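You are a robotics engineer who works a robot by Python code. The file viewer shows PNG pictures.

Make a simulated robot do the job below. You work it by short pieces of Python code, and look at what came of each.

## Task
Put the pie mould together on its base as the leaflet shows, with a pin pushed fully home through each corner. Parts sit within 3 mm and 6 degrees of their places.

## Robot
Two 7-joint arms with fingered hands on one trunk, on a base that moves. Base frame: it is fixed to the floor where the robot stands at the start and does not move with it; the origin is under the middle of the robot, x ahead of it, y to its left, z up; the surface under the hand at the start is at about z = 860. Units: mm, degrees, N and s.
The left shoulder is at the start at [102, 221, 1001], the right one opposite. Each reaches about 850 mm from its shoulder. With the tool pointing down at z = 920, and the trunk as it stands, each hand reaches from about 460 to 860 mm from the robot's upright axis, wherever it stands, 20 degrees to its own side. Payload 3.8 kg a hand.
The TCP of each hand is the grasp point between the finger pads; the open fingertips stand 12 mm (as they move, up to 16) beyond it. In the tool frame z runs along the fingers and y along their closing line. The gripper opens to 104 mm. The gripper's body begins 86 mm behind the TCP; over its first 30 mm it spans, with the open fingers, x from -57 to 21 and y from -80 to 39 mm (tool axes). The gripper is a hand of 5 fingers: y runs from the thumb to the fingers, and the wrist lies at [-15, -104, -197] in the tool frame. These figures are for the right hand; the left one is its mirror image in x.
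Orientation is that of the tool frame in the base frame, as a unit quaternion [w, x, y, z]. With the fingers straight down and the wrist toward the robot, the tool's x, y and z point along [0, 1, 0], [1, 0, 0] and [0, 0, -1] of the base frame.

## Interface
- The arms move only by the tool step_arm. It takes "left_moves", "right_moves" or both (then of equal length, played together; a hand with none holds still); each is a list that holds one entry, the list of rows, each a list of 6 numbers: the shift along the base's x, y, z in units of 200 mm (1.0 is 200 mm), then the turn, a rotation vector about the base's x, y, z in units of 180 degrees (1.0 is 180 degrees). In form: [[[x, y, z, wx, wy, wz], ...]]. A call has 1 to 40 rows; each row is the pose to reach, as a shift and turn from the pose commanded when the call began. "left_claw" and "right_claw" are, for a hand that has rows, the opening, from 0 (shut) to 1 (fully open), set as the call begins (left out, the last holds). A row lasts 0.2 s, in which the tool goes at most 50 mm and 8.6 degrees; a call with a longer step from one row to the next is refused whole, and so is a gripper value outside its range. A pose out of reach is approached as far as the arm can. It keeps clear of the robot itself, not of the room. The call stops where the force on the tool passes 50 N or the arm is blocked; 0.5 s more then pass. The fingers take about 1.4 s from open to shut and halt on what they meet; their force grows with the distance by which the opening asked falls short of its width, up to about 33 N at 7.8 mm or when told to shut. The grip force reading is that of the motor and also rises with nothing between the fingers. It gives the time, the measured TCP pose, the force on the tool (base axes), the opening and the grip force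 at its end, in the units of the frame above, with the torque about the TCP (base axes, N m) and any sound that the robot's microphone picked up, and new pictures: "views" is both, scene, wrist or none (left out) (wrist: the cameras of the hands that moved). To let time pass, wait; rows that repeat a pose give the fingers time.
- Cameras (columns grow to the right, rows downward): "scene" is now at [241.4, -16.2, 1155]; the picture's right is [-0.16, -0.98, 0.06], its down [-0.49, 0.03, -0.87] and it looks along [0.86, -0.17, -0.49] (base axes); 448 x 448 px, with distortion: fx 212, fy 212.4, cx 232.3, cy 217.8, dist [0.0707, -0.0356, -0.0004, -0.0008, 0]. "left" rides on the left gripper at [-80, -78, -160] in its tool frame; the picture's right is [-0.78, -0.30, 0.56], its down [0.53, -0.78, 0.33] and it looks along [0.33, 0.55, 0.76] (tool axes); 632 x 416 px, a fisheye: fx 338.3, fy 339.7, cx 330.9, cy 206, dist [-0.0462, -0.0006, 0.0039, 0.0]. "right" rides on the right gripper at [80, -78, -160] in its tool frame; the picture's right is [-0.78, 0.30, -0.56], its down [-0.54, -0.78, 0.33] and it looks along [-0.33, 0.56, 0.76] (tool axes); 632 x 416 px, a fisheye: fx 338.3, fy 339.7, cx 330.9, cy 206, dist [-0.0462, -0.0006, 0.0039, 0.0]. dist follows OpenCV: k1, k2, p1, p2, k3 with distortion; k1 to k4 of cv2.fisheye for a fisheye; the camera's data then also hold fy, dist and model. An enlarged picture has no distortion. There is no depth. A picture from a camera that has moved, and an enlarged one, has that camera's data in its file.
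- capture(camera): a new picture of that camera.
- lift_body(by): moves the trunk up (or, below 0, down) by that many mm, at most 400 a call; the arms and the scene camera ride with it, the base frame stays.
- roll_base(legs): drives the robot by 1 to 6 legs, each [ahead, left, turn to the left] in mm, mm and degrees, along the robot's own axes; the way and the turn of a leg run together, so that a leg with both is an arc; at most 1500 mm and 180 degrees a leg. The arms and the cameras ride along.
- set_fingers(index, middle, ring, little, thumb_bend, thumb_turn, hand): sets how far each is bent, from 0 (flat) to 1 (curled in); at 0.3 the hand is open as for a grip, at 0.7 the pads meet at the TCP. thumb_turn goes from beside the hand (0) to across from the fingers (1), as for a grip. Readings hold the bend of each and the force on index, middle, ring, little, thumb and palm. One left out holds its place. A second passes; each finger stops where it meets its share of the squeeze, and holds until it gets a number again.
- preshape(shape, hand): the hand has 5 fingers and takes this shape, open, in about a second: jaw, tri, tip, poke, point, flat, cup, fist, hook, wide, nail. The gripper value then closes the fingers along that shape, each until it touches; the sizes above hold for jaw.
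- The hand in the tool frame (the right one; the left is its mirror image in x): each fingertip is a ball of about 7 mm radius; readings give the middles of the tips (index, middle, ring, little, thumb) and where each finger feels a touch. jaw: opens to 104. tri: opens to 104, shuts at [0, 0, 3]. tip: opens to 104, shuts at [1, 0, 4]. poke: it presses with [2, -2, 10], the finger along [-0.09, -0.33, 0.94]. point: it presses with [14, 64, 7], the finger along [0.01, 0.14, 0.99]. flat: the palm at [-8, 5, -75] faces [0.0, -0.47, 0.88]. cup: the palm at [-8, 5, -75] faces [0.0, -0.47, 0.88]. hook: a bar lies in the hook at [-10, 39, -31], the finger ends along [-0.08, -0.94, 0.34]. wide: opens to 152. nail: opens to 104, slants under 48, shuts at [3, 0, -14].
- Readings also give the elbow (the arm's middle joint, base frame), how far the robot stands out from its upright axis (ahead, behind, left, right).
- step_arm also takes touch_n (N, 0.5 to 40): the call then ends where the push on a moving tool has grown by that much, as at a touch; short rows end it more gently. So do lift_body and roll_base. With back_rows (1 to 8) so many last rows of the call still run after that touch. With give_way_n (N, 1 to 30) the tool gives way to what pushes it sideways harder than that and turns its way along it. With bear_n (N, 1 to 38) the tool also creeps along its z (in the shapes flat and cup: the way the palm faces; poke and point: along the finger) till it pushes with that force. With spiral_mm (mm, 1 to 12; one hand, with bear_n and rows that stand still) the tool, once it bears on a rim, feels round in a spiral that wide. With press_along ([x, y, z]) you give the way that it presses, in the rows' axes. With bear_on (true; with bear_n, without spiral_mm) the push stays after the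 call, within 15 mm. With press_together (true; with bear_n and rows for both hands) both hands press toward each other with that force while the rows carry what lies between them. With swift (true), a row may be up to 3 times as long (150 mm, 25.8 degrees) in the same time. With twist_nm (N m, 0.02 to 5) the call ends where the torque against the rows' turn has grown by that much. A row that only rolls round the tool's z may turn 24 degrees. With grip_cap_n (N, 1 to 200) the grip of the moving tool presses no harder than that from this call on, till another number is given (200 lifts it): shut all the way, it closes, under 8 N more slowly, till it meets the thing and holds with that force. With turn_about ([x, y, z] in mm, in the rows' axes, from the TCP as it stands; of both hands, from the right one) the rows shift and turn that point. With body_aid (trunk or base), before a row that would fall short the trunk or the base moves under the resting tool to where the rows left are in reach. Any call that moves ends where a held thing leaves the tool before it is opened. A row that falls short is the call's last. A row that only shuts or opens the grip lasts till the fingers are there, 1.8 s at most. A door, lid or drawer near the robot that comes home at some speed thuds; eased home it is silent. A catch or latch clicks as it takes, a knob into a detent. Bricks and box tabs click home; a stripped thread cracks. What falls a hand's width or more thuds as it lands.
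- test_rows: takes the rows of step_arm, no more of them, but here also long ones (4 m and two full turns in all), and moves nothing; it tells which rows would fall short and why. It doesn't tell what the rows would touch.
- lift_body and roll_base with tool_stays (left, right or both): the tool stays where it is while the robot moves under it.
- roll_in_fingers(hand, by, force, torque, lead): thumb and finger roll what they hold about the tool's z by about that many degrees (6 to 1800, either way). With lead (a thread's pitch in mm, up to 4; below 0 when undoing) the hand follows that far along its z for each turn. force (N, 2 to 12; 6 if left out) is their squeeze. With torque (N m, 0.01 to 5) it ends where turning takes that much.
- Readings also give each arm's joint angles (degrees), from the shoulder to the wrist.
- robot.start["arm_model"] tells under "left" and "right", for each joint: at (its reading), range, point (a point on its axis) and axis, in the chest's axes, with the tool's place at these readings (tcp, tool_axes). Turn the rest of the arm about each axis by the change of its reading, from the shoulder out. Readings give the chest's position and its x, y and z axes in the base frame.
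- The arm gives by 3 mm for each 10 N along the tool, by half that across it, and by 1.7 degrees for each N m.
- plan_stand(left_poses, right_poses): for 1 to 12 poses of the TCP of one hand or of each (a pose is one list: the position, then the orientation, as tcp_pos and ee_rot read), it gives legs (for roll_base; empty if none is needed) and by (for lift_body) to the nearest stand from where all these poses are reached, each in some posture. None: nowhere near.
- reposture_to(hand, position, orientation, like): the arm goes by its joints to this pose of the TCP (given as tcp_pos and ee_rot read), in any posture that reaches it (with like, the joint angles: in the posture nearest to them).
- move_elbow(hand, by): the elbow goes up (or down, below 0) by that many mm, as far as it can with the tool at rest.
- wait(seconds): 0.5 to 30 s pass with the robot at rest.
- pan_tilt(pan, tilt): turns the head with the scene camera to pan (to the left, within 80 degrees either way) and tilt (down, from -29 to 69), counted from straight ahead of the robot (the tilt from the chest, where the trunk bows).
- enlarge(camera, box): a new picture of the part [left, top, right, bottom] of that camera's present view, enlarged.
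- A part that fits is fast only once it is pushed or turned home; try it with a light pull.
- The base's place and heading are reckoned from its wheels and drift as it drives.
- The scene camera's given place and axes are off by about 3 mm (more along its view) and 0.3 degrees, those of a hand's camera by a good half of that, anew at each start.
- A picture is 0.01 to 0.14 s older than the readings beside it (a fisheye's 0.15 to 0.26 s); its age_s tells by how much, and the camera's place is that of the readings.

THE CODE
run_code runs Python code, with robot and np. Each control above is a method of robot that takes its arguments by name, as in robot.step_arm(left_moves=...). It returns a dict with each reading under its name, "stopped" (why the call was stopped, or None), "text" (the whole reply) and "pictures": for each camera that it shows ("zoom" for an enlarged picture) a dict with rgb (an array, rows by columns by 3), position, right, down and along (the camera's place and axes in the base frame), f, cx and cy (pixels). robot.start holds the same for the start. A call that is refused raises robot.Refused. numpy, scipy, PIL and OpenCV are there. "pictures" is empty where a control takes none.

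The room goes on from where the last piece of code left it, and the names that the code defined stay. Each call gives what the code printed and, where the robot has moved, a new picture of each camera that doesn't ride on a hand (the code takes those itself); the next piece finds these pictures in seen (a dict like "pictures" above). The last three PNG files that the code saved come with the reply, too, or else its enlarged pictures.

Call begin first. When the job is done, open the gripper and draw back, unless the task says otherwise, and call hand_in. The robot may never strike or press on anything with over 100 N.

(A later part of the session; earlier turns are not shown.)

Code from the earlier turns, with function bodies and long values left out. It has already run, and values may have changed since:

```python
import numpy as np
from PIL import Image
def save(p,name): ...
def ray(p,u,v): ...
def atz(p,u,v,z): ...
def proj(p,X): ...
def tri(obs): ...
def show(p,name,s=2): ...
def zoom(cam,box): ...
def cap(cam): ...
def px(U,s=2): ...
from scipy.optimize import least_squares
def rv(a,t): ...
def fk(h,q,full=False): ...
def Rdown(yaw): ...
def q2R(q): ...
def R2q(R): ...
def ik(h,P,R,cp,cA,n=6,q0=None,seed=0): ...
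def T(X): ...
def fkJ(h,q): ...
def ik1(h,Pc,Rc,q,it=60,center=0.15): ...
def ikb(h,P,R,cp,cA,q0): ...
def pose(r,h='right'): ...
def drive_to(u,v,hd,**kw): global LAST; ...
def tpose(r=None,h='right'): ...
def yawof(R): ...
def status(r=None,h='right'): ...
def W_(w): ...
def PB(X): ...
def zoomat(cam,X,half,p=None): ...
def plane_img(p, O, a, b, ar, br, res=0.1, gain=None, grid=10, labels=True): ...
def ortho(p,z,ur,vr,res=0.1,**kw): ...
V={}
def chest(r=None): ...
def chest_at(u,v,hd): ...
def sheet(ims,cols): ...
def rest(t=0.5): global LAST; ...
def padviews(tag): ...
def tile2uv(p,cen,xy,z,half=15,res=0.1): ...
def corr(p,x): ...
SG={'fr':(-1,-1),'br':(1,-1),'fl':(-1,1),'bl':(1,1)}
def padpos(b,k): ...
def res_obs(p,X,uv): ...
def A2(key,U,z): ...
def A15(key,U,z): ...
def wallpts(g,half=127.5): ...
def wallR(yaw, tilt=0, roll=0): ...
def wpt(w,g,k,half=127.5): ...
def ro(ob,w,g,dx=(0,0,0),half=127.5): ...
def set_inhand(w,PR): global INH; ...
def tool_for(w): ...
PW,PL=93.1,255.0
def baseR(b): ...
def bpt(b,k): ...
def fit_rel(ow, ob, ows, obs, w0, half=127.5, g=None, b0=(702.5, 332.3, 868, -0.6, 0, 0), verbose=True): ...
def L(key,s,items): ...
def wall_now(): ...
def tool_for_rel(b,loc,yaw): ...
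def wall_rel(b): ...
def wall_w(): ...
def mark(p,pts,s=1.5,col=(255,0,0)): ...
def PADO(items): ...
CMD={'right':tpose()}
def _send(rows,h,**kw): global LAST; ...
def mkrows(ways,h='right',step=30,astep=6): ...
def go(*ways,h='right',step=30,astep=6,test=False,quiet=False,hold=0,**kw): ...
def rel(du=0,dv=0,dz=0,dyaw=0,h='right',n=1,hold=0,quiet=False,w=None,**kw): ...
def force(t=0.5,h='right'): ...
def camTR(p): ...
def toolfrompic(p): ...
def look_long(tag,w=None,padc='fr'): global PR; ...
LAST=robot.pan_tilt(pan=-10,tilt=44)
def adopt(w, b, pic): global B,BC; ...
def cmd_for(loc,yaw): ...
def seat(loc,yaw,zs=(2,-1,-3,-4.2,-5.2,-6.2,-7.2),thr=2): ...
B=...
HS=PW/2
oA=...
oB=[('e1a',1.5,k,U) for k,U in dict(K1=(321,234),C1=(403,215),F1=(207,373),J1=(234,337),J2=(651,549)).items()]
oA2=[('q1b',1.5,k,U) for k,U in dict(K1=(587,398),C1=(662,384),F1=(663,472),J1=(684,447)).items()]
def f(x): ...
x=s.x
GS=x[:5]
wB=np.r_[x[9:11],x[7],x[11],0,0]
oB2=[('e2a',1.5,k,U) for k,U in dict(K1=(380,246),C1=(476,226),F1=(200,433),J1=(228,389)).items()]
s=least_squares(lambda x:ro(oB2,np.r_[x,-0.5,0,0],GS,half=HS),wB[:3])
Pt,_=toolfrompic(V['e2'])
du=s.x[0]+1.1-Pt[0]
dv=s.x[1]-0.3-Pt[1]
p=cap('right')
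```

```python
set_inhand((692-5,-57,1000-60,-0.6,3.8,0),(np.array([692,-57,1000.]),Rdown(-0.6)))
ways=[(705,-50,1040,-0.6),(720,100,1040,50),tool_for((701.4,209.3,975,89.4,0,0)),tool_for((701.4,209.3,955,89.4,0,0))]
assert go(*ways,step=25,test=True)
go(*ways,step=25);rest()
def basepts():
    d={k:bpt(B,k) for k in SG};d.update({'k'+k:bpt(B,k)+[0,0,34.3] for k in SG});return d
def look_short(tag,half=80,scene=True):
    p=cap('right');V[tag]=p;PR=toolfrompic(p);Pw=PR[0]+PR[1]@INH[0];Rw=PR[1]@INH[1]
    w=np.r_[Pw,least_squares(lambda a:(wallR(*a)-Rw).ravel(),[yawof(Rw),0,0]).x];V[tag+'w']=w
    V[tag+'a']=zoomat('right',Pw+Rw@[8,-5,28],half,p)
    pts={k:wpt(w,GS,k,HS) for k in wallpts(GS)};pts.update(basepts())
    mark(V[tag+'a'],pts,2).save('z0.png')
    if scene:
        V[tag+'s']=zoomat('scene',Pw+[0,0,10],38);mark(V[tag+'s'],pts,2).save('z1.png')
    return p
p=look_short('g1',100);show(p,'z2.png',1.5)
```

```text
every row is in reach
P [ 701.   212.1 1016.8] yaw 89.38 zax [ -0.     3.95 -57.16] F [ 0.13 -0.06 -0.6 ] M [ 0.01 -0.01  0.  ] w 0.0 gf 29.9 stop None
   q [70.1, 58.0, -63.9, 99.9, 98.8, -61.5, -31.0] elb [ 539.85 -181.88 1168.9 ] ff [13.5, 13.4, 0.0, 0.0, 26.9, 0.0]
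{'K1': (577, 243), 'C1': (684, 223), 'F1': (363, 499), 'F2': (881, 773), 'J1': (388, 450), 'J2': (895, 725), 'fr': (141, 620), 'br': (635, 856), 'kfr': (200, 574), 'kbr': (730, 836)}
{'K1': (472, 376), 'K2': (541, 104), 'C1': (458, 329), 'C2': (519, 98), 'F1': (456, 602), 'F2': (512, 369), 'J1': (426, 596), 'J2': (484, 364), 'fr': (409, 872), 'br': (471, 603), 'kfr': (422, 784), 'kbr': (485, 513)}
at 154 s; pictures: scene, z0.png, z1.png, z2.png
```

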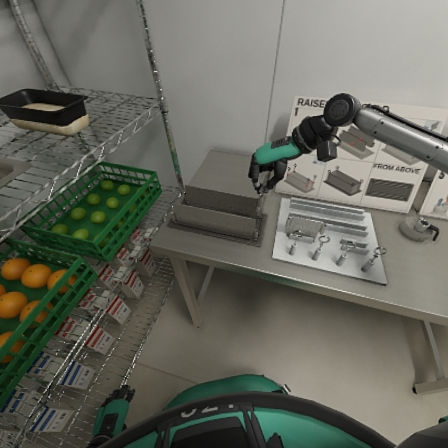

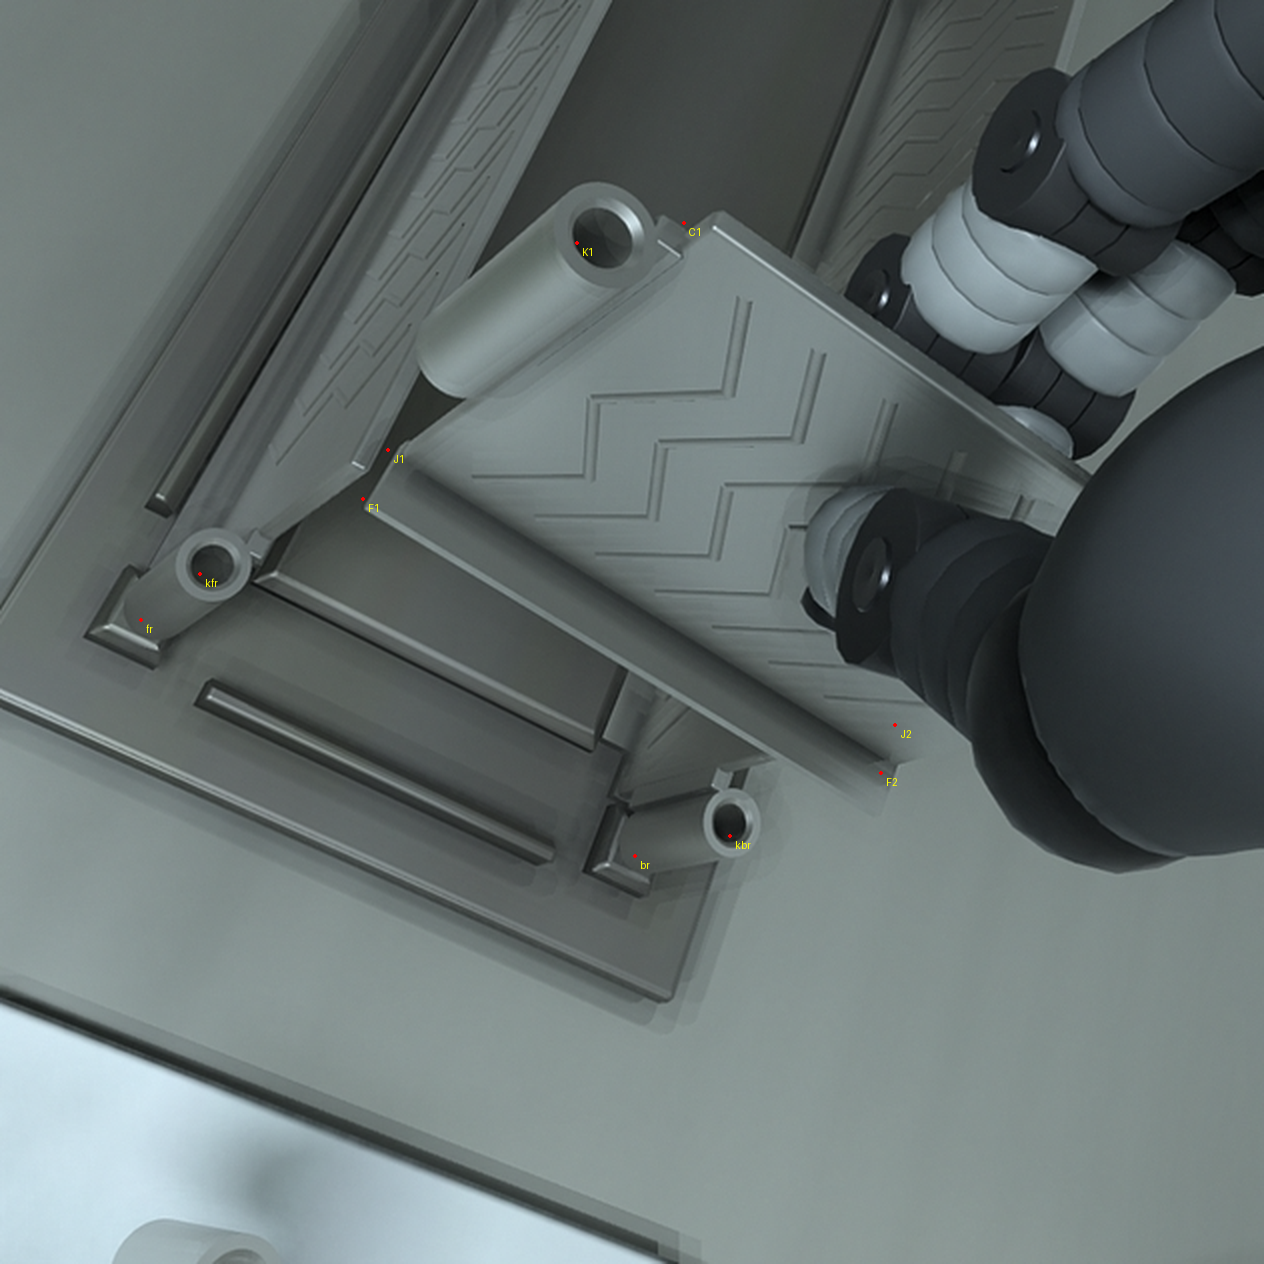

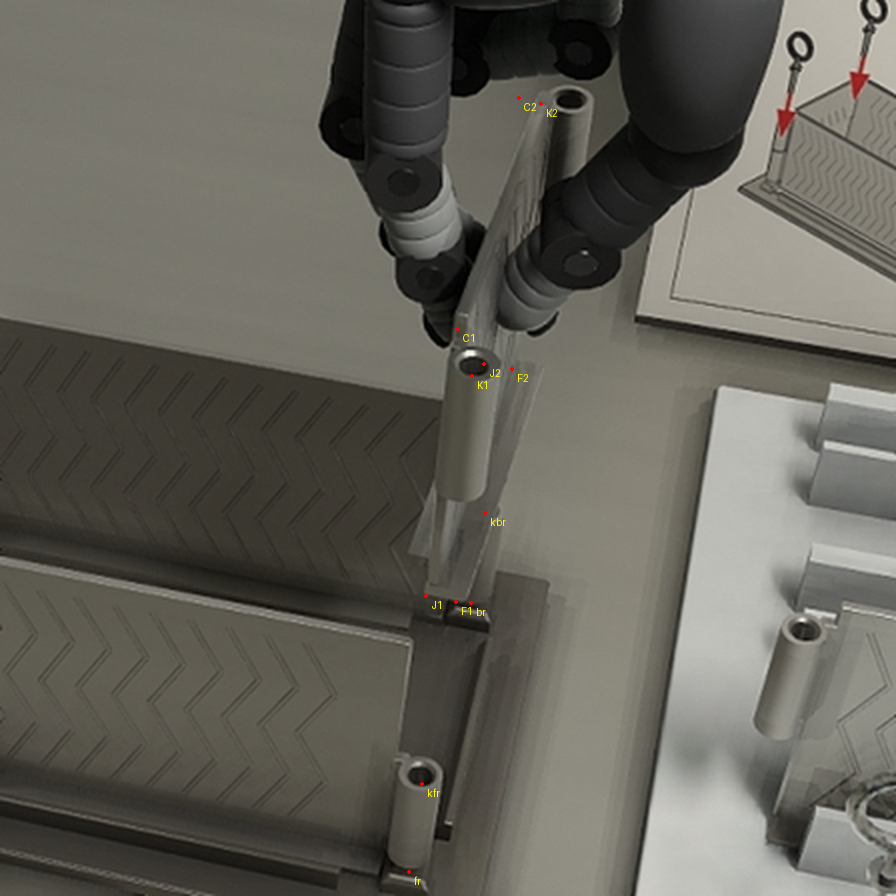

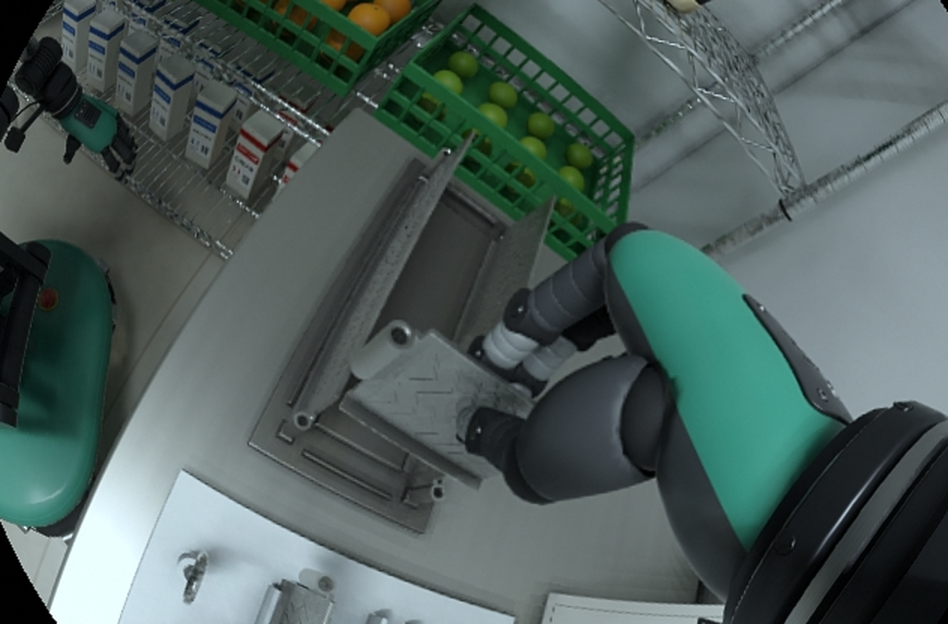

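```python
KZ=34.3
BP={'kfr':(-46.4,-127.4,KZ),'kbr':(47.0,-127.0,KZ),'kfl':(-46.7,127.6,KZ),'kbl':(46.5,128.0,KZ),
    'cfr':(-41.5,-120.4,74),'cbr':(42.2,-120.0,74),'cfl':(-41.9,120.6,74),'cbl':(41.6,121.0,74)}
def LB(key,s,items): return [(V[key],BP.get(n,n),px(U,s)) for n,U in items.items()]
ow=L('g1a',2,dict(K1=(606,235),C1=(716,216),F1=(366,508),F2=(879,812),J2=(899,764)))
ob=LB('g1a',2,dict(kfr=(214,565),kbr=(732,822),cfr=(358,463)))
ows=L('g1s',2,dict(K1=(474,362),K2=(570,99),C1=(463,314),C2=(544,92),F1=(468,592),F2=(543,366)));obs=LB('g1s',2,dict(kfr=(421,773),cfr=(411,638)))
w2,b2=fit_rel(ow,ob,[],[],V['g1w'],half=HS,g=GS,b0=B)
w,b=fit_rel(ow,ob,ows,obs,V['g1w'],half=HS,g=GS,b0=B)
```

```text
wall [699.66 207.75 961.85  86.8    1.44   0.73] base [704.69 335.2  862.45  -0.96  -0.53   0.05] scene [0. 0. 0. 0. 0. 0.]
res [ 0.03 -0.1  -0.04  0.12 -0.01 -0.04  0.36  0.03 -0.34 -0.   -0.07 -0.46  0.18  0.03 -0.1   0.44]
wall in base frame [  -2.99 -128.43   98.21] yaw 87.76 up [ 0.73  0.88 57.29]
wall [700.54 208.62 959.76  86.4    1.59   0.45] base [702.39 334.1  866.65  -0.57  -0.36   0.78] scene [ 1.04  0.14 -6.16 -0.16 -0.33 -0.49]
res [-0.02 -0.12 -0.26  0.14  0.5  -0.14  0.12 -0.04 -0.57  0.01 -0.59 -0.48  0.66  0.18  0.16  0.47  0.08 -0.07 -0.29  0.05 -0.03  0.04  0.12  0.04  0.29 -0.22
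  0.15 -0.18 -0.16  0.09 -0.16  0.25]
wall in base frame [  -1.86 -126.06   92.31] yaw 86.96 up [-0.25  1.21 57.29]
at 154 s; pictures: none, as the robot has not moved
```

```python
w,b=fit_rel(ow,ob[:2],ows,obs[:1],V['g1w'],half=HS,g=GS,b0=B)
b[4:6]=0
adopt(w,b,V['g1'])
go(cmd_for((0.3,-124.5,88),90),step=5,astep=1.5,quiet=True)
go(cmd_for((0.3,-124.5,43),90),step=6,touch_n=3);force()
p=look_short('g2',95)
```

```text
wall [700.34 208.47 960.21  86.42   1.48   0.52] base [702.46 334.59 866.22  -0.4    0.04   0.96] scene [ 2.16 -0.81 -7.12 -0.23 -0.43 -0.42]
res [-0.01 -0.1  -0.21  0.16  0.41 -0.2   0.14 -0.02 -0.54  0.02 -0.32 -0.03  0.53  0.17  0.08 -0.04 -0.3   0.06 -0.03  0.07  0.11  0.05  0.29 -0.24  0.14 -0.21
 -0.28  0.31]
wall in base frame [  -2.81 -126.07   94.03] yaw 86.80 up [-0.36  1.48 57.28]
P [701.16 211.09 966.4 ] yaw 92.53 zax [  0.29   5.44 -57.04] F [ 0.12 -0.6  -0.5 ] M [-0.01 -0.    0.02] w 0.0 gf 30.6 stop None
   q [63.8, 57.3, -64.3, 97.5, 99.6, -56.7, -39.7] elb [ 529.71 -182.19 1150.7 ] ff [13.0, 13.9, 0.1, 0.0, 26.8, 0.0]
   mean F [-0.13 -0.1  -0.86] M [-0.01  0.01  0.  ] z 966.6 []
{'K1': (592, 199), 'C1': (706, 182), 'F1': (341, 488), 'F2': (882, 811), 'J1': (370, 438), 'J2': (898, 761), 'fr': (206, 510), 'br': (771, 835), 'kfr': (297, 438), 'kbr': (906, 802)}
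{'K1': (458, 401), 'K2': (524, 127), 'C1': (445, 357), 'C2': (503, 124), 'F1': (446, 596), 'F2': (499, 364), 'J1': (418, 590), 'J2': (473, 359), 'fr': (400, 720), 'br': (462, 452), 'kfr': (413, 632), 'kbr': (476, 362)}
at 158 s; pictures: scene, z0.png, z1.png
```

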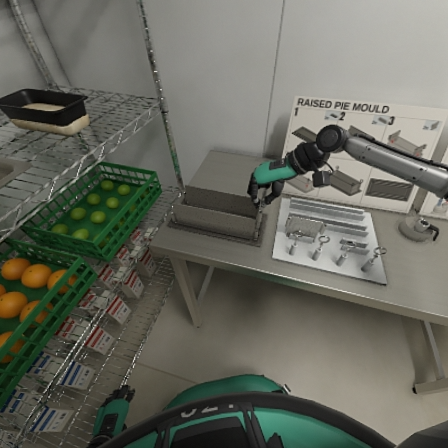

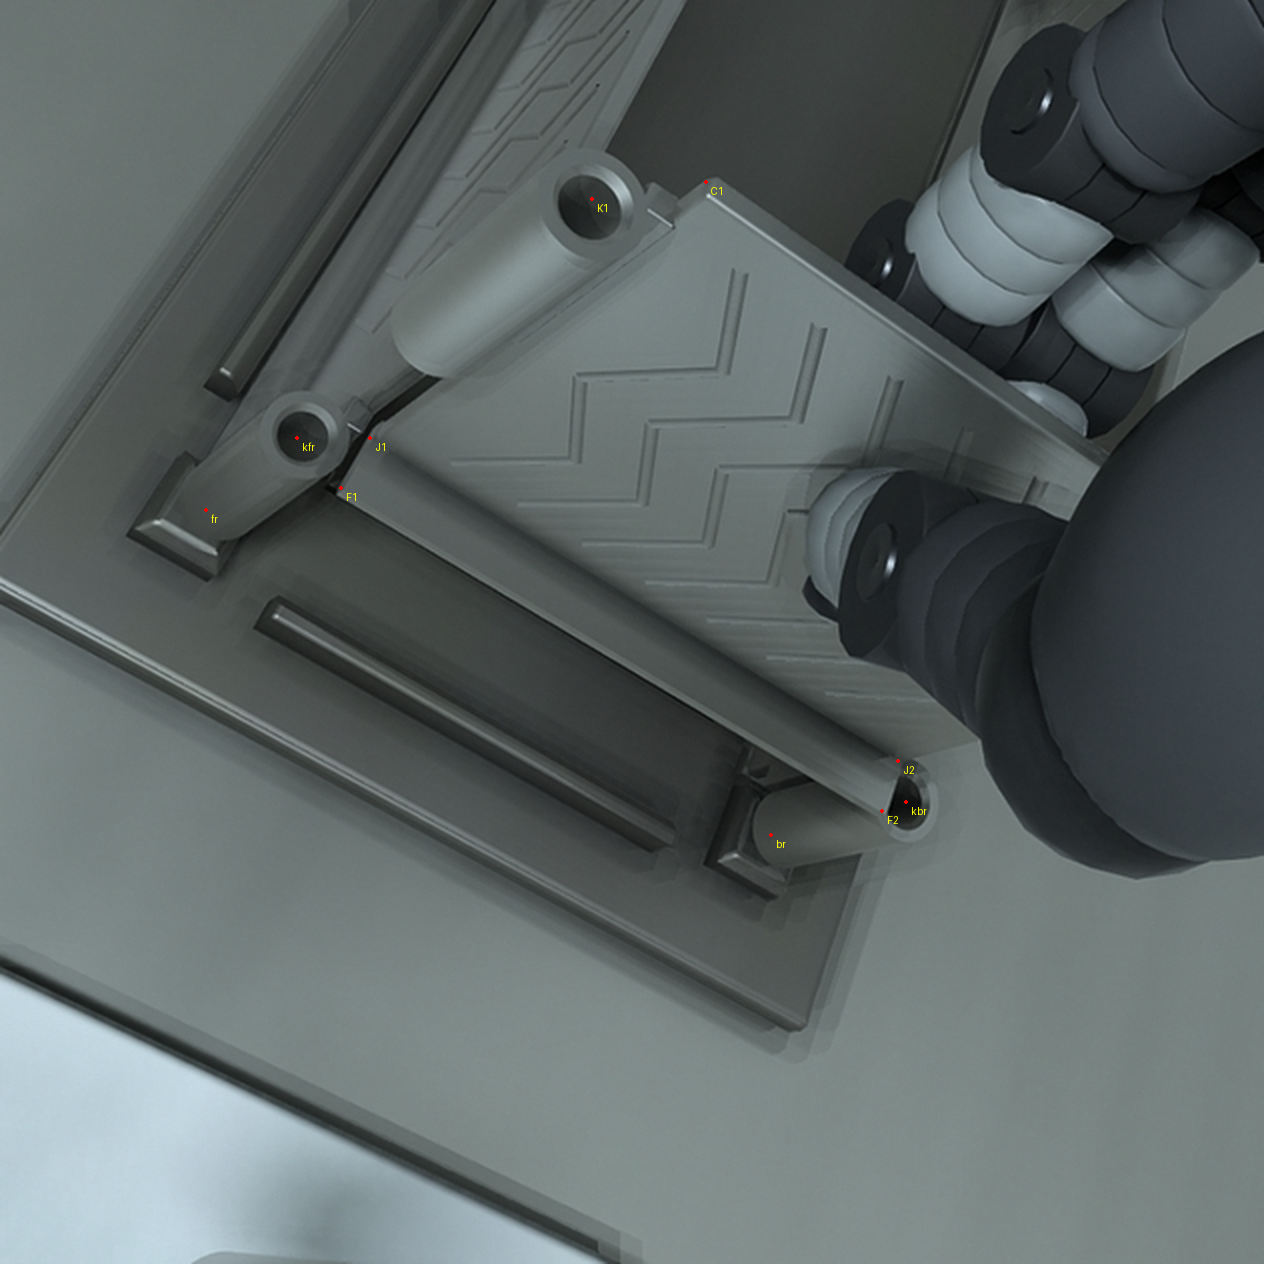

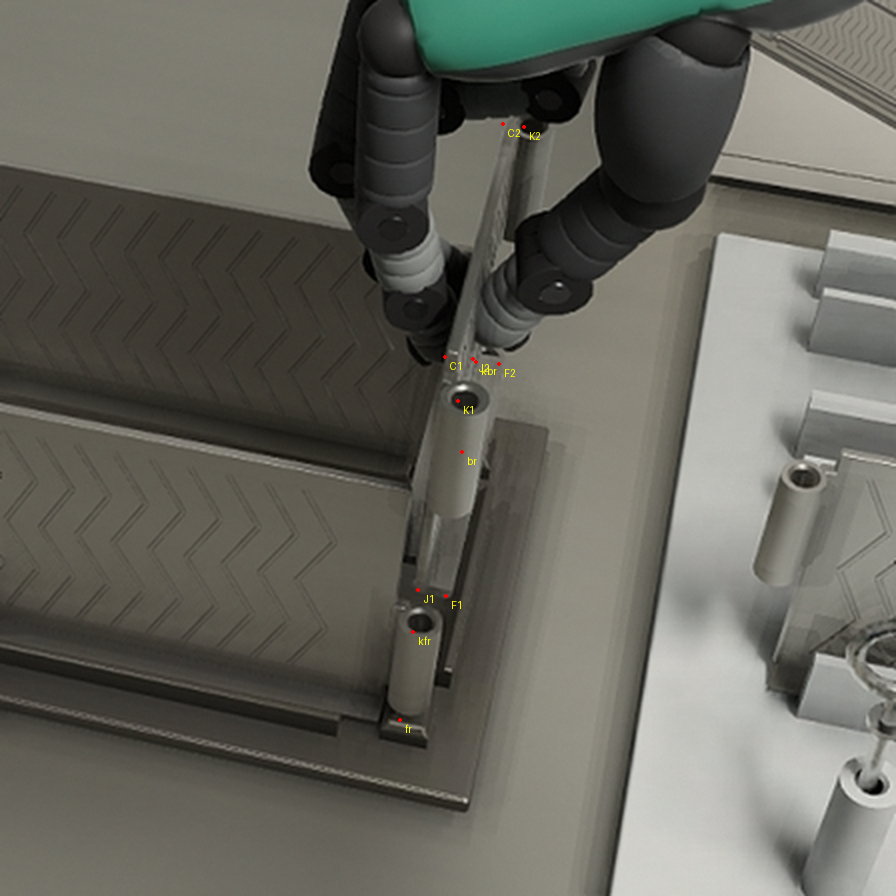

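```python
BP.update(pfr=(-50.65,-131.6,0),pbr=(42.45,-131.6,0))
ow=L('g2a',2,dict(K1=(593,203),C1=(712,183),F1=(336,493),F2=(881,812),J2=(899,763)))
ob=LB('g2a',2,dict(kfr=(304,436),kbr=(906,801),pfr=(157,521),pbr=(734,854)))
ows=L('g2s',2,dict(K1=(465,398),C1=(453,350),F1=(451,591),K2=(533,127)));obs=LB('g2s',2,dict(kfr=(420,621)))
w2,b2=fit_rel(ow,ob,[],[],V['g2w'],half=HS,g=GS,b0=B)
w,b=fit_rel(ow,ob,ows,obs,V['g2w'],half=HS,g=GS,b0=B)
```

```text
wall [699.9  208.06 909.01  90.05   0.34   0.44] base [702.87 334.36 864.61  -0.66  -0.53   0.48] scene [0. 0. 0. 0. 0. 0.]
res [ 0.14 -0.08 -0.15  0.1  -0.03 -0.03  0.17  0.15 -0.14 -0.13 -0.46  0.03  0.12  0.23  0.32 -0.07  0.02 -0.19]
wall in base frame [  -1.89 -126.73   43.23] yaw 90.71 up [-0.04 -0.18 57.3 ]
wall [700.55 208.8  907.47  89.71   0.42   0.22] base [702.07 333.98 865.86  -0.45  -0.44   0.85] scene [-0.24  0.93 -5.   -0.12 -0.17 -0.81]
res [ 0.1  -0.11 -0.32  0.11  0.39 -0.14 -0.    0.12 -0.3  -0.1  -0.4   0.09  0.37  0.33  0.09 -0.09  0.06 -0.2   0.03 -0.27 -0.    0.29  0.29 -0.14 -0.09 -0.08
 -0.24  0.21]
wall in base frame [  -1.13 -125.51   40.64] yaw 90.16 up [-0.63 -0.02 57.3 ]
at 158 s; pictures: none, as the robot has not moved
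```

```python
rel(du=1.5,dv=1.6,hold=1,quiet=True);force()
for i in range(4):
    rel(dz=-4,n=2,quiet=True);F=force()
    if F[2]>0.3 or np.hypot(F[0],F[1])>1.5: break
p=look_short('g3',95)
```

```text
mean F [-0.03 -0.   -0.78] M [ 0.    0.   -0.02] z 965.0 []
   mean F [-0.29 -0.15 -0.38] M [-0.   -0.02  0.  ] z 962.4 []
   mean F [-1.23 -0.09  2.39] M [ 0.04 -0.11  0.03] z 959.2 []
{'K1': (592, 199), 'C1': (706, 182), 'F1': (341, 488), 'F2': (882, 811), 'J1': (370, 438), 'J2': (898, 761), 'fr': (195, 502), 'br': (772, 837), 'kfr': (289, 427), 'kbr': (912, 804)}
{'K1': (460, 412), 'K2': (526, 138), 'C1': (447, 368), 'C2': (505, 135), 'F1': (450, 602), 'F2': (502, 371), 'J1': (422, 596), 'J2': (476, 366), 'fr': (412, 720), 'br': (474, 451), 'kfr': (425, 632), 'kbr': (488, 362)}
at 161 s; pictures: scene, z0.png, z1.png
```

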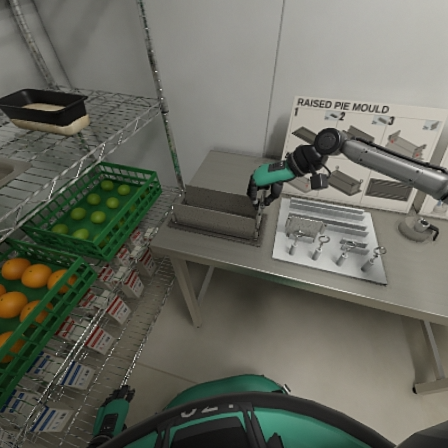

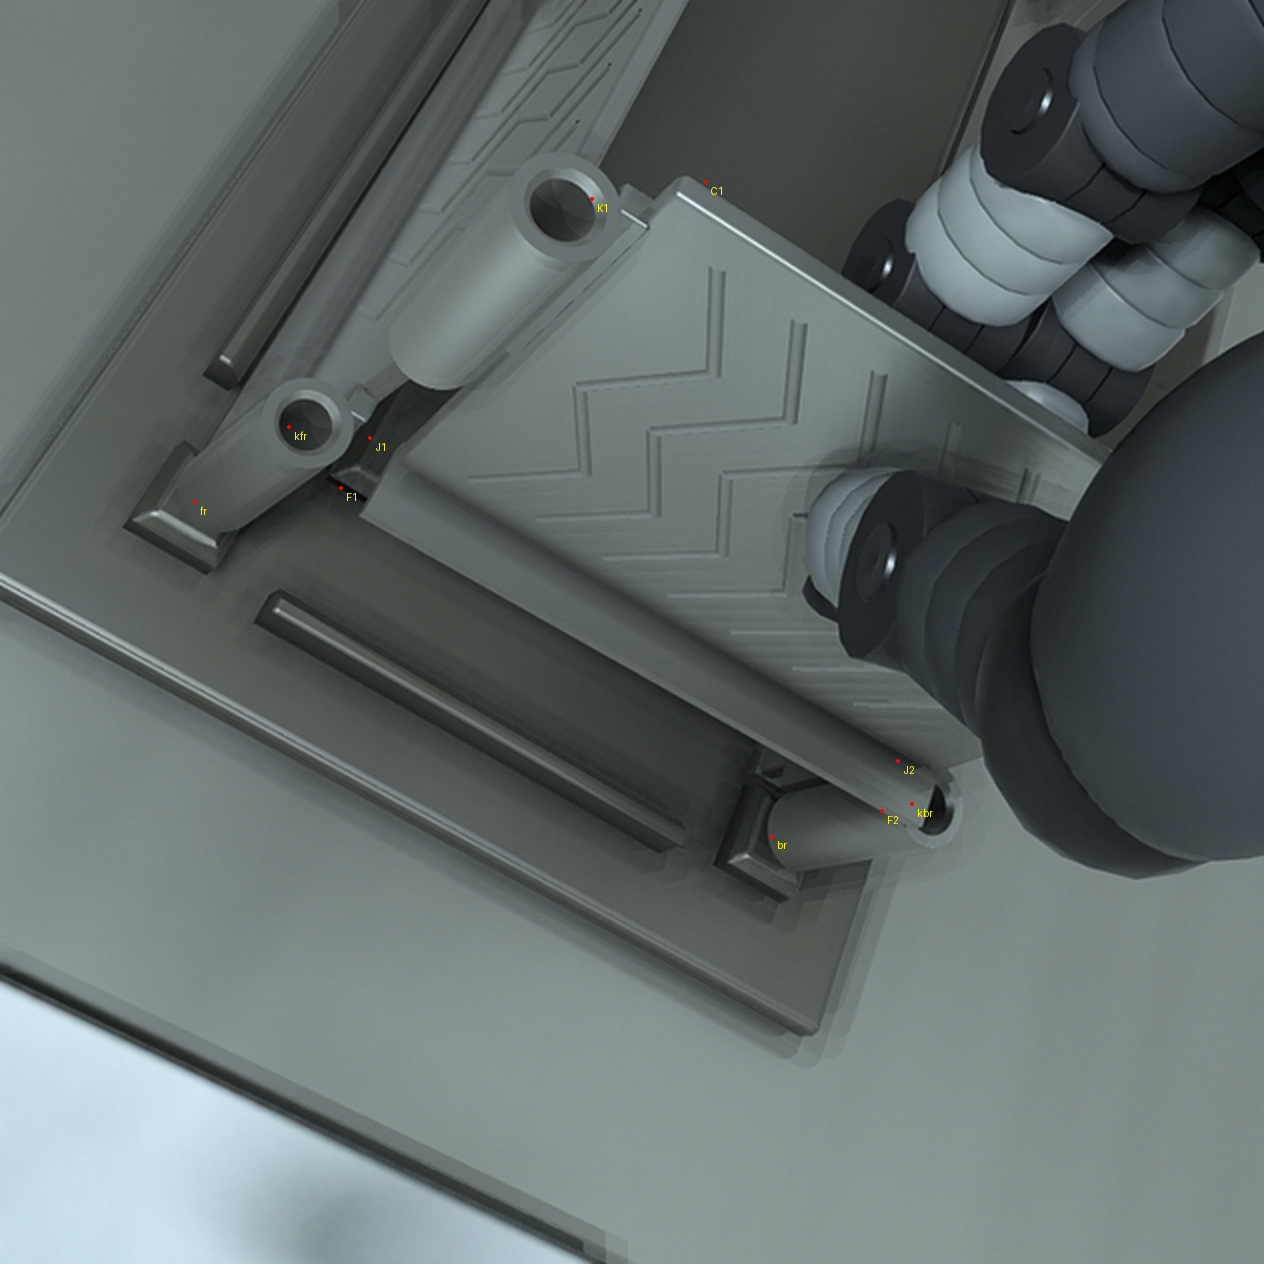

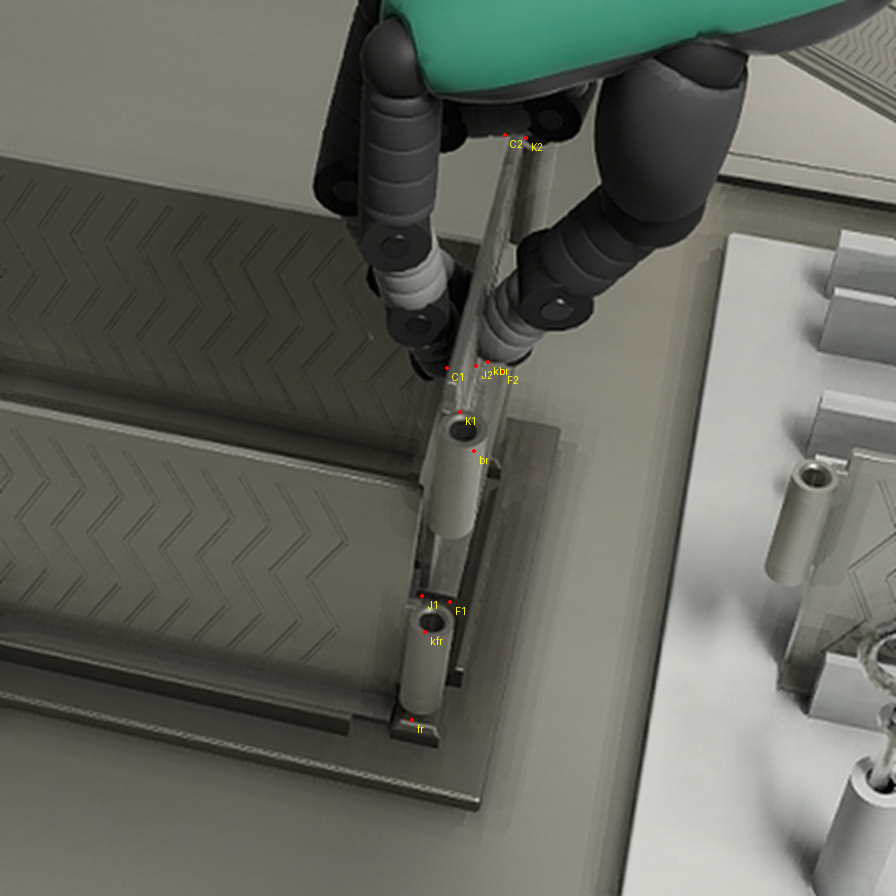

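```python
ow=L('g3a',2,dict(K1=(563,207),C1=(681,181),F1=(360,515),F2=(919,828),J2=(938,778)))
ob=LB('g3a',2,dict(kfr=(307,420),kbr=(931,808),pfr=(154,513),pbr=(745,854)))
ows=L('g3s',2,dict(K1=(463,428),C1=(452,383),F1=(458,595)));obs=LB('g3s',2,dict(kfr=(432,621)))
w2,b2=fit_rel(ow,ob,[],[],V['g3w'],half=HS,g=GS,b0=B)
w,b=fit_rel(ow,ob,ows,obs,V['g3w'],half=HS,g=GS,b0=B)
for ww,bb in ((w2,b2),(w,b)): print({k:(baseR(bb).T@(wpt(ww,GS,k,HS)-bb[:3])).round(1) for k in ['F1','F2']})
for t,a,c in [('g1a',(214,565),(732,822)),('g2a',(304,436),(906,801)),('g3a',(307,420),(931,808))]:
    A1,A2_=A2(t,a,902),A2(t,c,902);print(t,A1,A2_,np.linalg.norm(A1-A2_),toolfrompic(V[t])[0])
rel(dz=7,n=2);force()
p=look_short('g4',95)
```

```text
wall [706.26 209.7  904.15  89.44   0.17  -4.29] base [702.85 333.66 868.88  -0.58  -0.39   0.73] scene [0. 0. 0. 0. 0. 0.]
res [ 0.2  -0.18 -0.2   0.2  -0.05 -0.03  0.24  0.11 -0.2  -0.09 -0.33  0.36 -0.25 -0.25  0.17 -0.42  0.39  0.32]
wall in base frame [   4.23 -124.16   34.48] yaw 90.02 up [-5.01 -0.21 57.08]
wall [706.45 209.88 903.77  89.36   0.2   -4.38] base [702.8  333.64 868.97  -0.57  -0.37   0.74] scene [-0.57 -3.14 -3.45 -0.25 -0.04  0.02]
res [ 0.18 -0.19 -0.25  0.19  0.07 -0.04  0.23  0.1  -0.21 -0.08 -0.35  0.38 -0.24 -0.24  0.15 -0.41  0.4   0.31  0.12 -0.12 -0.11  0.01  0.04  0.15 -0.06 -0.04]
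wall in base frame [   4.44 -123.94   34.06] yaw 89.93 up [-5.11 -0.16 57.07]
{'F1': array([ -35.4, -132.3,   32.5]), 'F2': array([  43.6, -132.3,   39.4])}
{'F1': array([ -35.2, -132.1,   32. ]), 'F2': array([  43.8, -132.2,   39.1])}
g1a [655.9  207.31 902.  ] [747.43 206.42 902.  ] 91.53947512373394 [ 699.44  212.7  1018.59]
g2a [655.42 207.4  902.  ] [747.15 206.28 902.  ] 91.73738255776169 [698.9  211.89 966.09]
g3a [656.09 208.57 902.  ] [750.16 206.92 902.  ] 94.08515573050676 [700.8  213.75 960.62]
P [701.53 212.09 964.9 ] yaw 92.42 zax [  0.29   5.43 -57.04] F [-0.13  0.06 -0.3 ] M [-0.01  0.02 -0.04] w 0.0 gf 29.6 stop None
   q [63.7, 56.9, -64.0, 96.9, 99.4, -56.9, -39.8] elb [ 535.32 -176.97 1151.5 ] ff [12.9, 14.5, 0.1, 0.1, 27.5, 0.1]
   mean F [-0.31  0.27 -0.78] M [ 0.01 -0.01 -0.01] z 964.4 []
{'K1': (592, 199), 'C1': (706, 182), 'F1': (341, 488), 'F2': (882, 811), 'J1': (370, 438), 'J2': (898, 761), 'fr': (177, 508), 'br': (752, 839), 'kfr': (266, 434), 'kbr': (888, 806)}
{'K1': (462, 405), 'K2': (528, 134), 'C1': (449, 361), 'C2': (507, 131), 'F1': (451, 599), 'F2': (504, 369), 'J1': (423, 593), 'J2': (478, 364), 'fr': (412, 732), 'br': (474, 464), 'kfr': (425, 645), 'kbr': (488, 374)}
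at 163 s; pictures: scene, z0.png, z1.png
```

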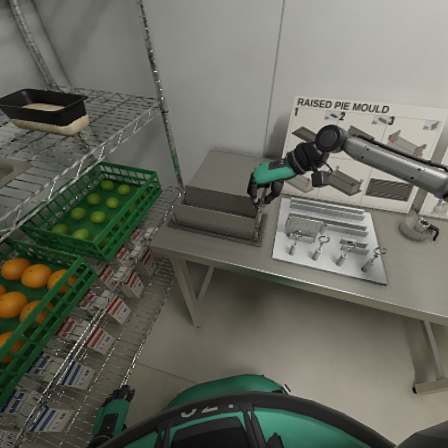

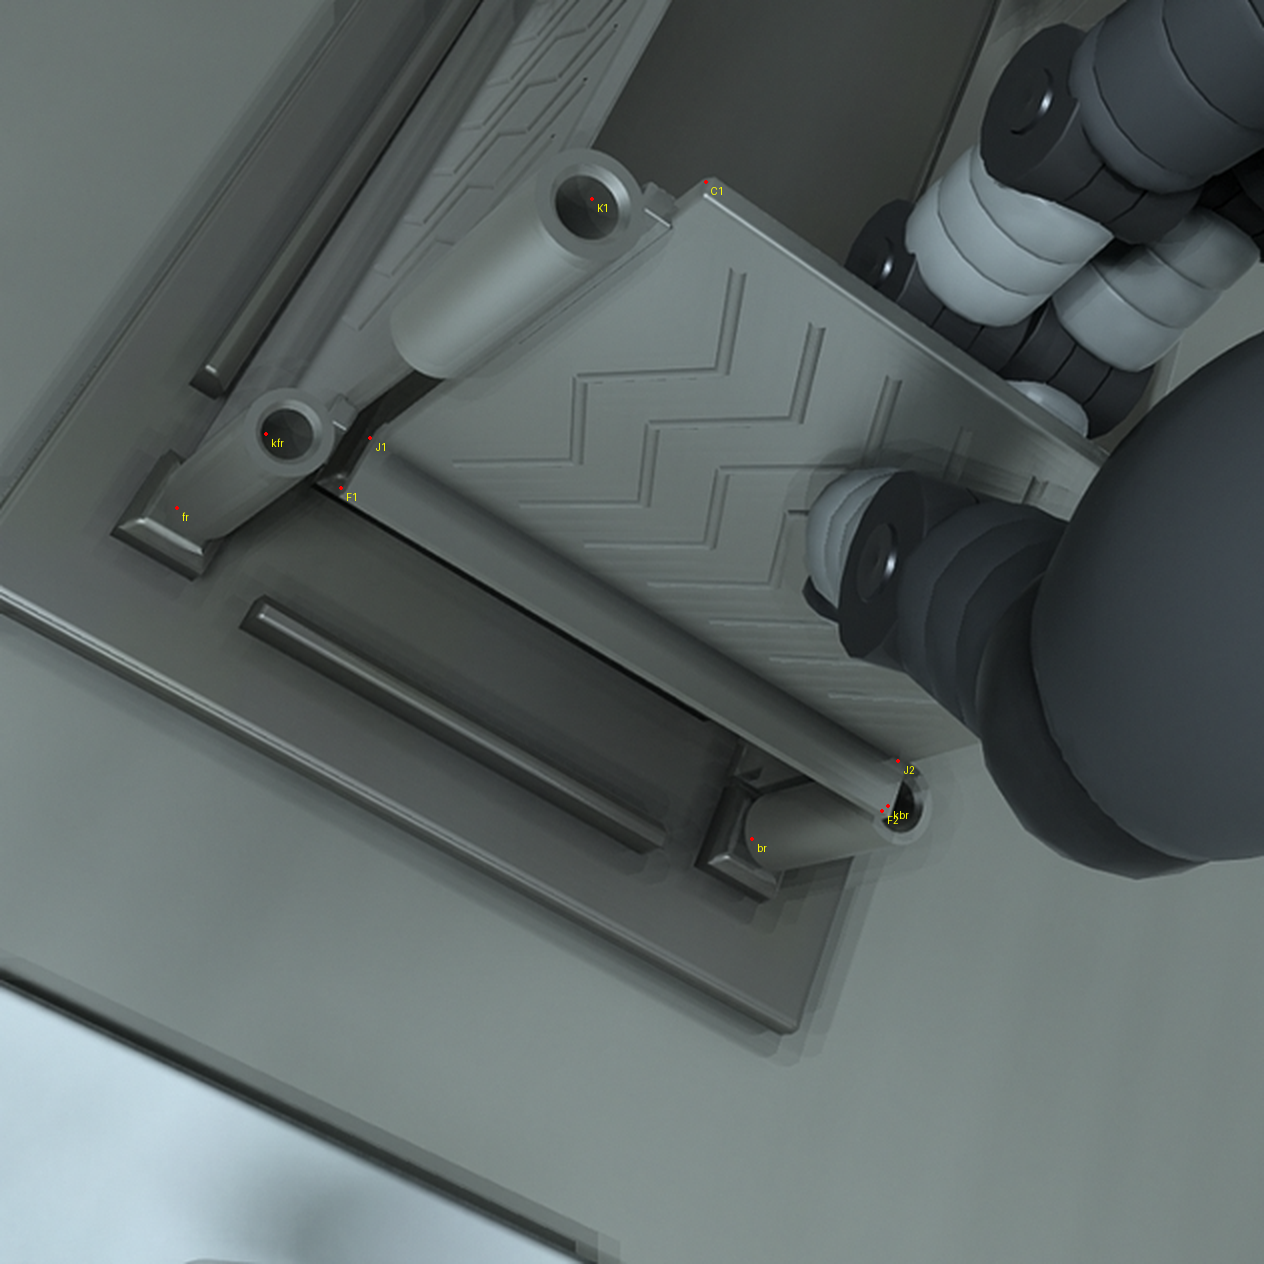

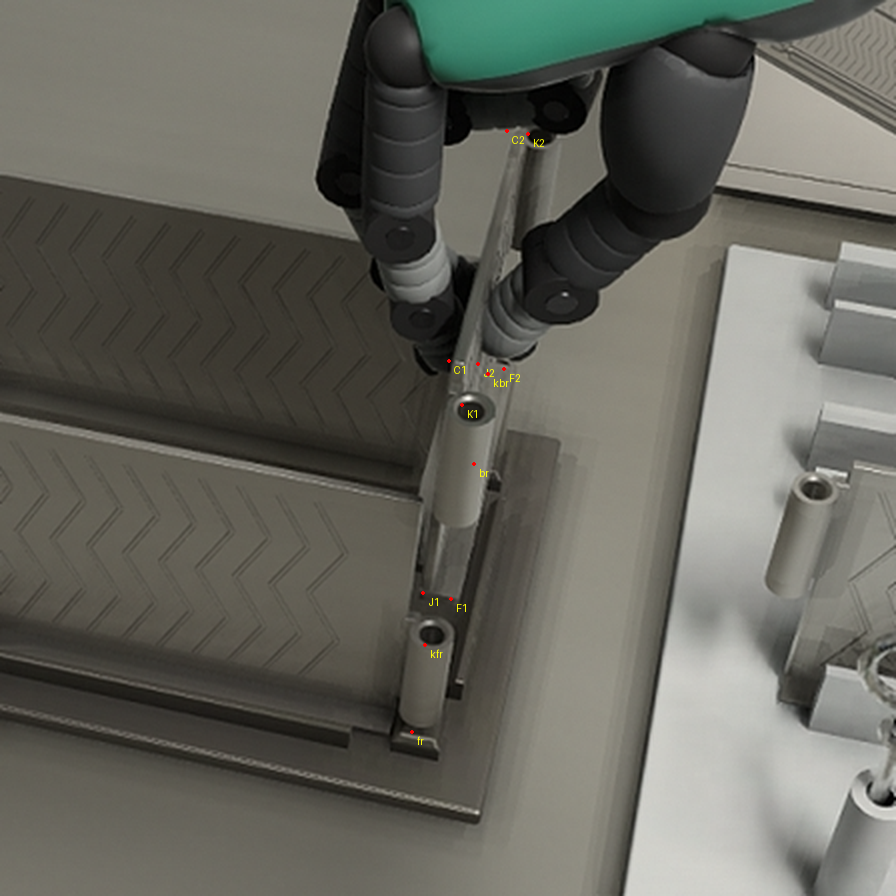

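```python
p=V['g4']
V['g4f']=zoomat('right',(656,207,888),42,p);V['g4b']=zoomat('right',(747,207,888),42,p)
ims=[ortho(V['g4f'],868,(640,672),(190,222),0.08,grid=5),ortho(V['g4b'],868,(732,764),(190,222),0.08,grid=5),ortho(V['g4f'],902.3,(642,674),(190,222),0.08,grid=5),ortho(V['g4b'],902.3,(730,762),(190,222),0.08,grid=5)]
sheet(ims,2).resize((1200,1200),Image.LANCZOS).save('z0.png');print(T(p['position']),toolfrompic(p)[0])
```

```text
[ 625.23  117.59 1115.5 ] [702.3  214.05 964.64]
at 163 s; pictures: z0.png
```

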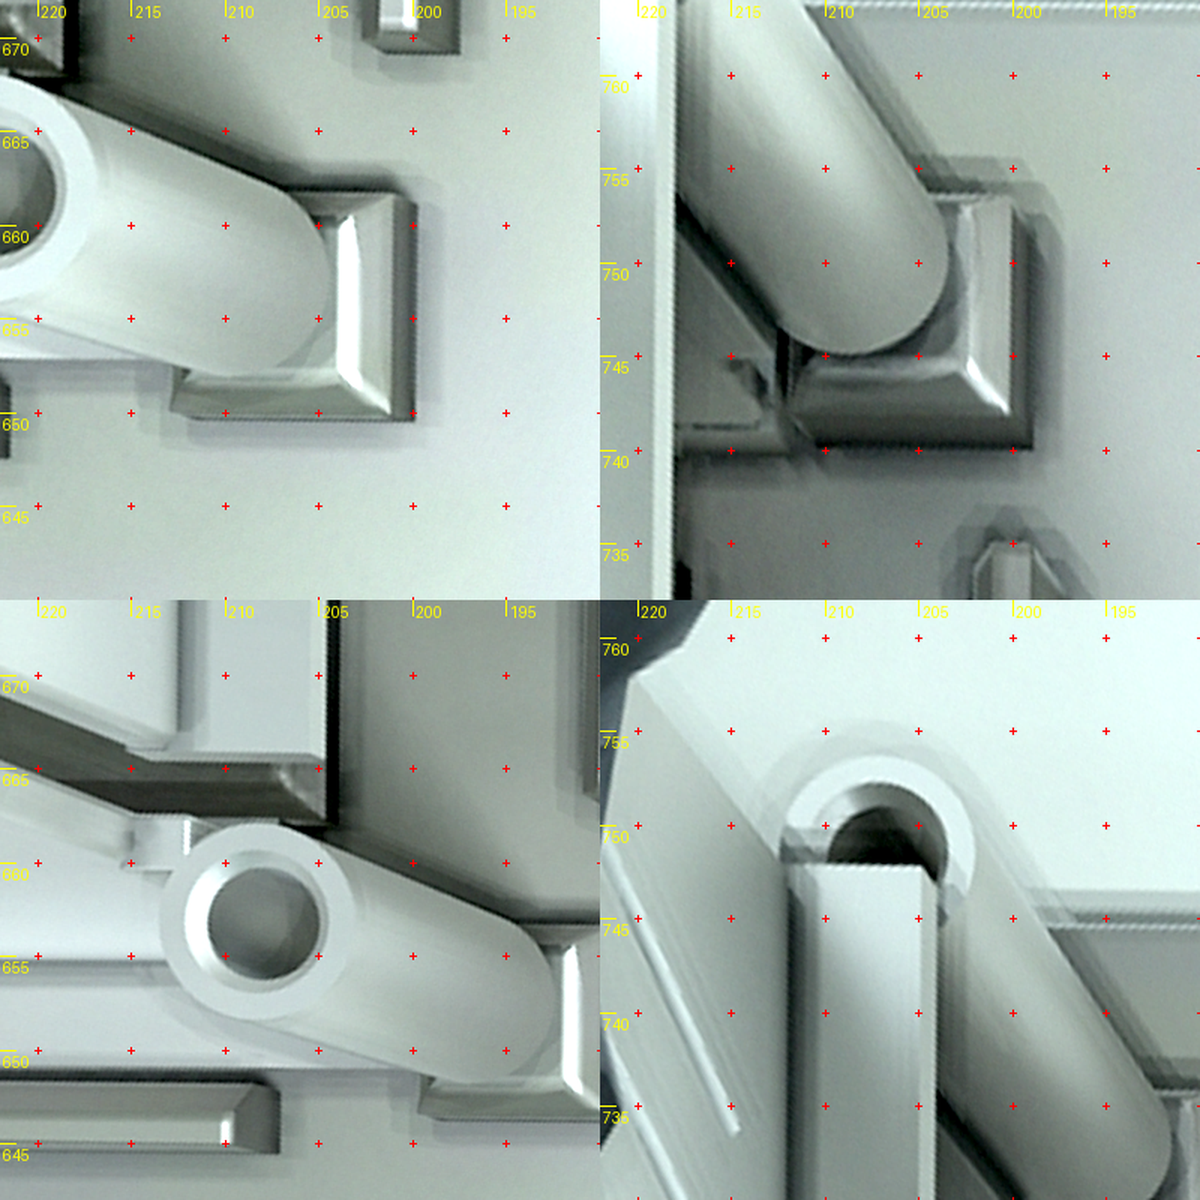

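```python
def crop(p,cen,half,s,gamma=0.8):
    x0,y0=int(cen[0]-half),int(cen[1]-half);a=p['rgb'][y0:y0+2*half,x0:x0+2*half].astype(float)
    lo,hi=np.percentile(a,[0.5,99.5]);a=np.clip((a-lo)/(hi-lo),0,1)**gamma*255
    q=dict(p);q['rgb']=np.asarray(Image.fromarray(a.astype(np.uint8)).resize((2*half*s,2*half*s),Image.BICUBIC))
    q['f']=p['f']*s;q['cx']=(p['cx']-x0+0.5)*s-0.5;q['cy']=(p['cy']-y0+0.5)*s-0.5;return q
V['g4sc']=crop(V['g4s'],(220,300),50,8);show(V['g4sc'],'z0.png',1);show(V['g4f'],'z1.png',1.5)
```

```text
at 163 s; pictures: z0.png, z1.png
```

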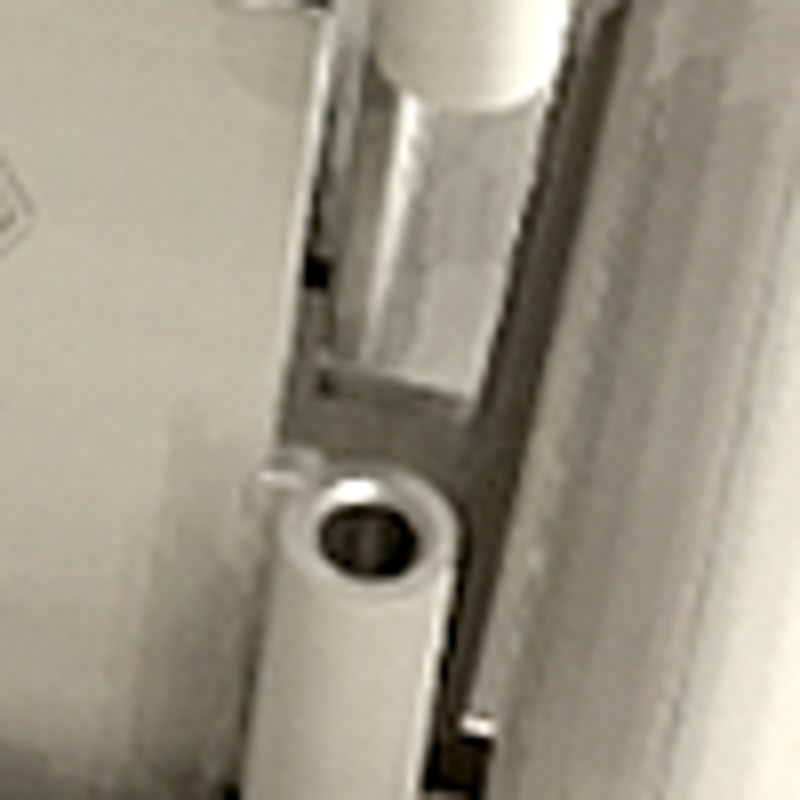

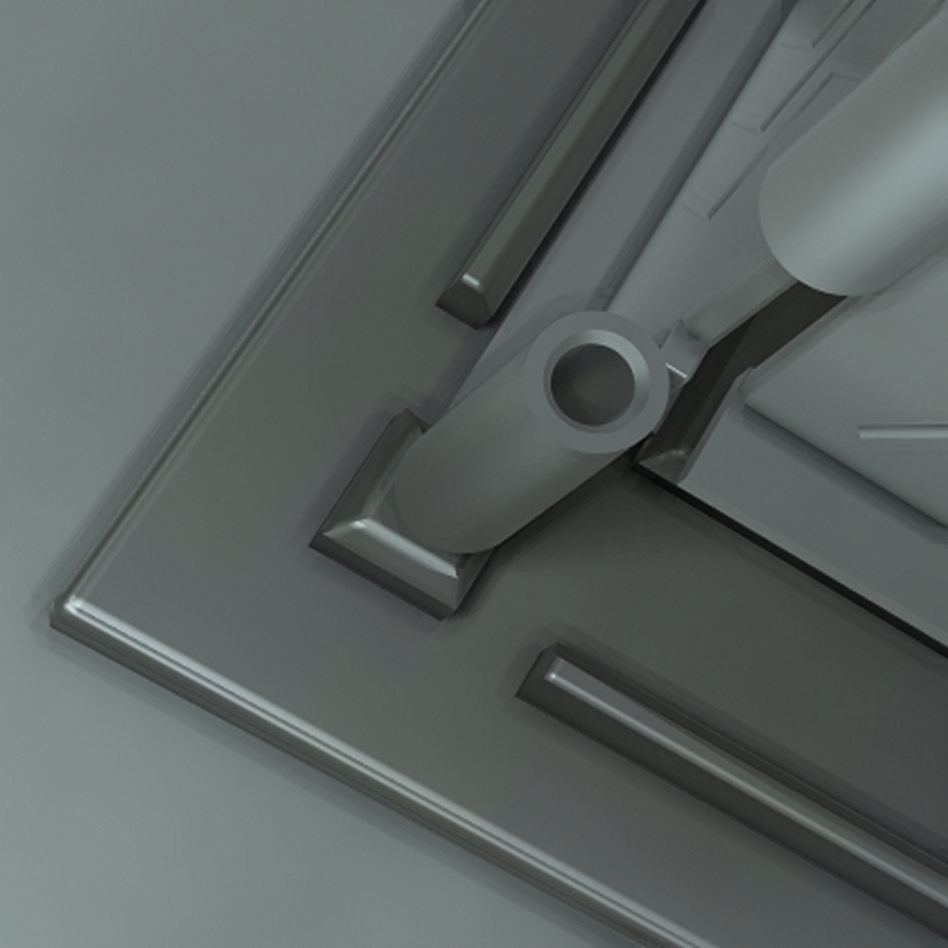

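```python
def shifted(p,uv,X):
    o,r=ray(p,*uv);Xb=PB(X);d=(Xb-o)-r*((Xb-o)@r);q=dict(p);q['position']=o+d;return q
Kf=A15('g4f',(596,381),902.3);sc=shifted(V['g4sc'],(369,533),Kf)
for a,c in [((691,473),(472,392)),((678,486),(470,414))]:
    X,e=tri([(V['g4f'],*px(a,1.5)),(sc,*c)]);print(T(X)-Kf,e)
print(Kf)
```

```text
[ 8.3  -4.27  4.65] [0.04, 0.04]
[ 8.47 -4.46  2.31] [0.1, 0.1]
[656.84 208.31 902.3 ]
at 163 s; pictures: none, as the robot has not moved
```

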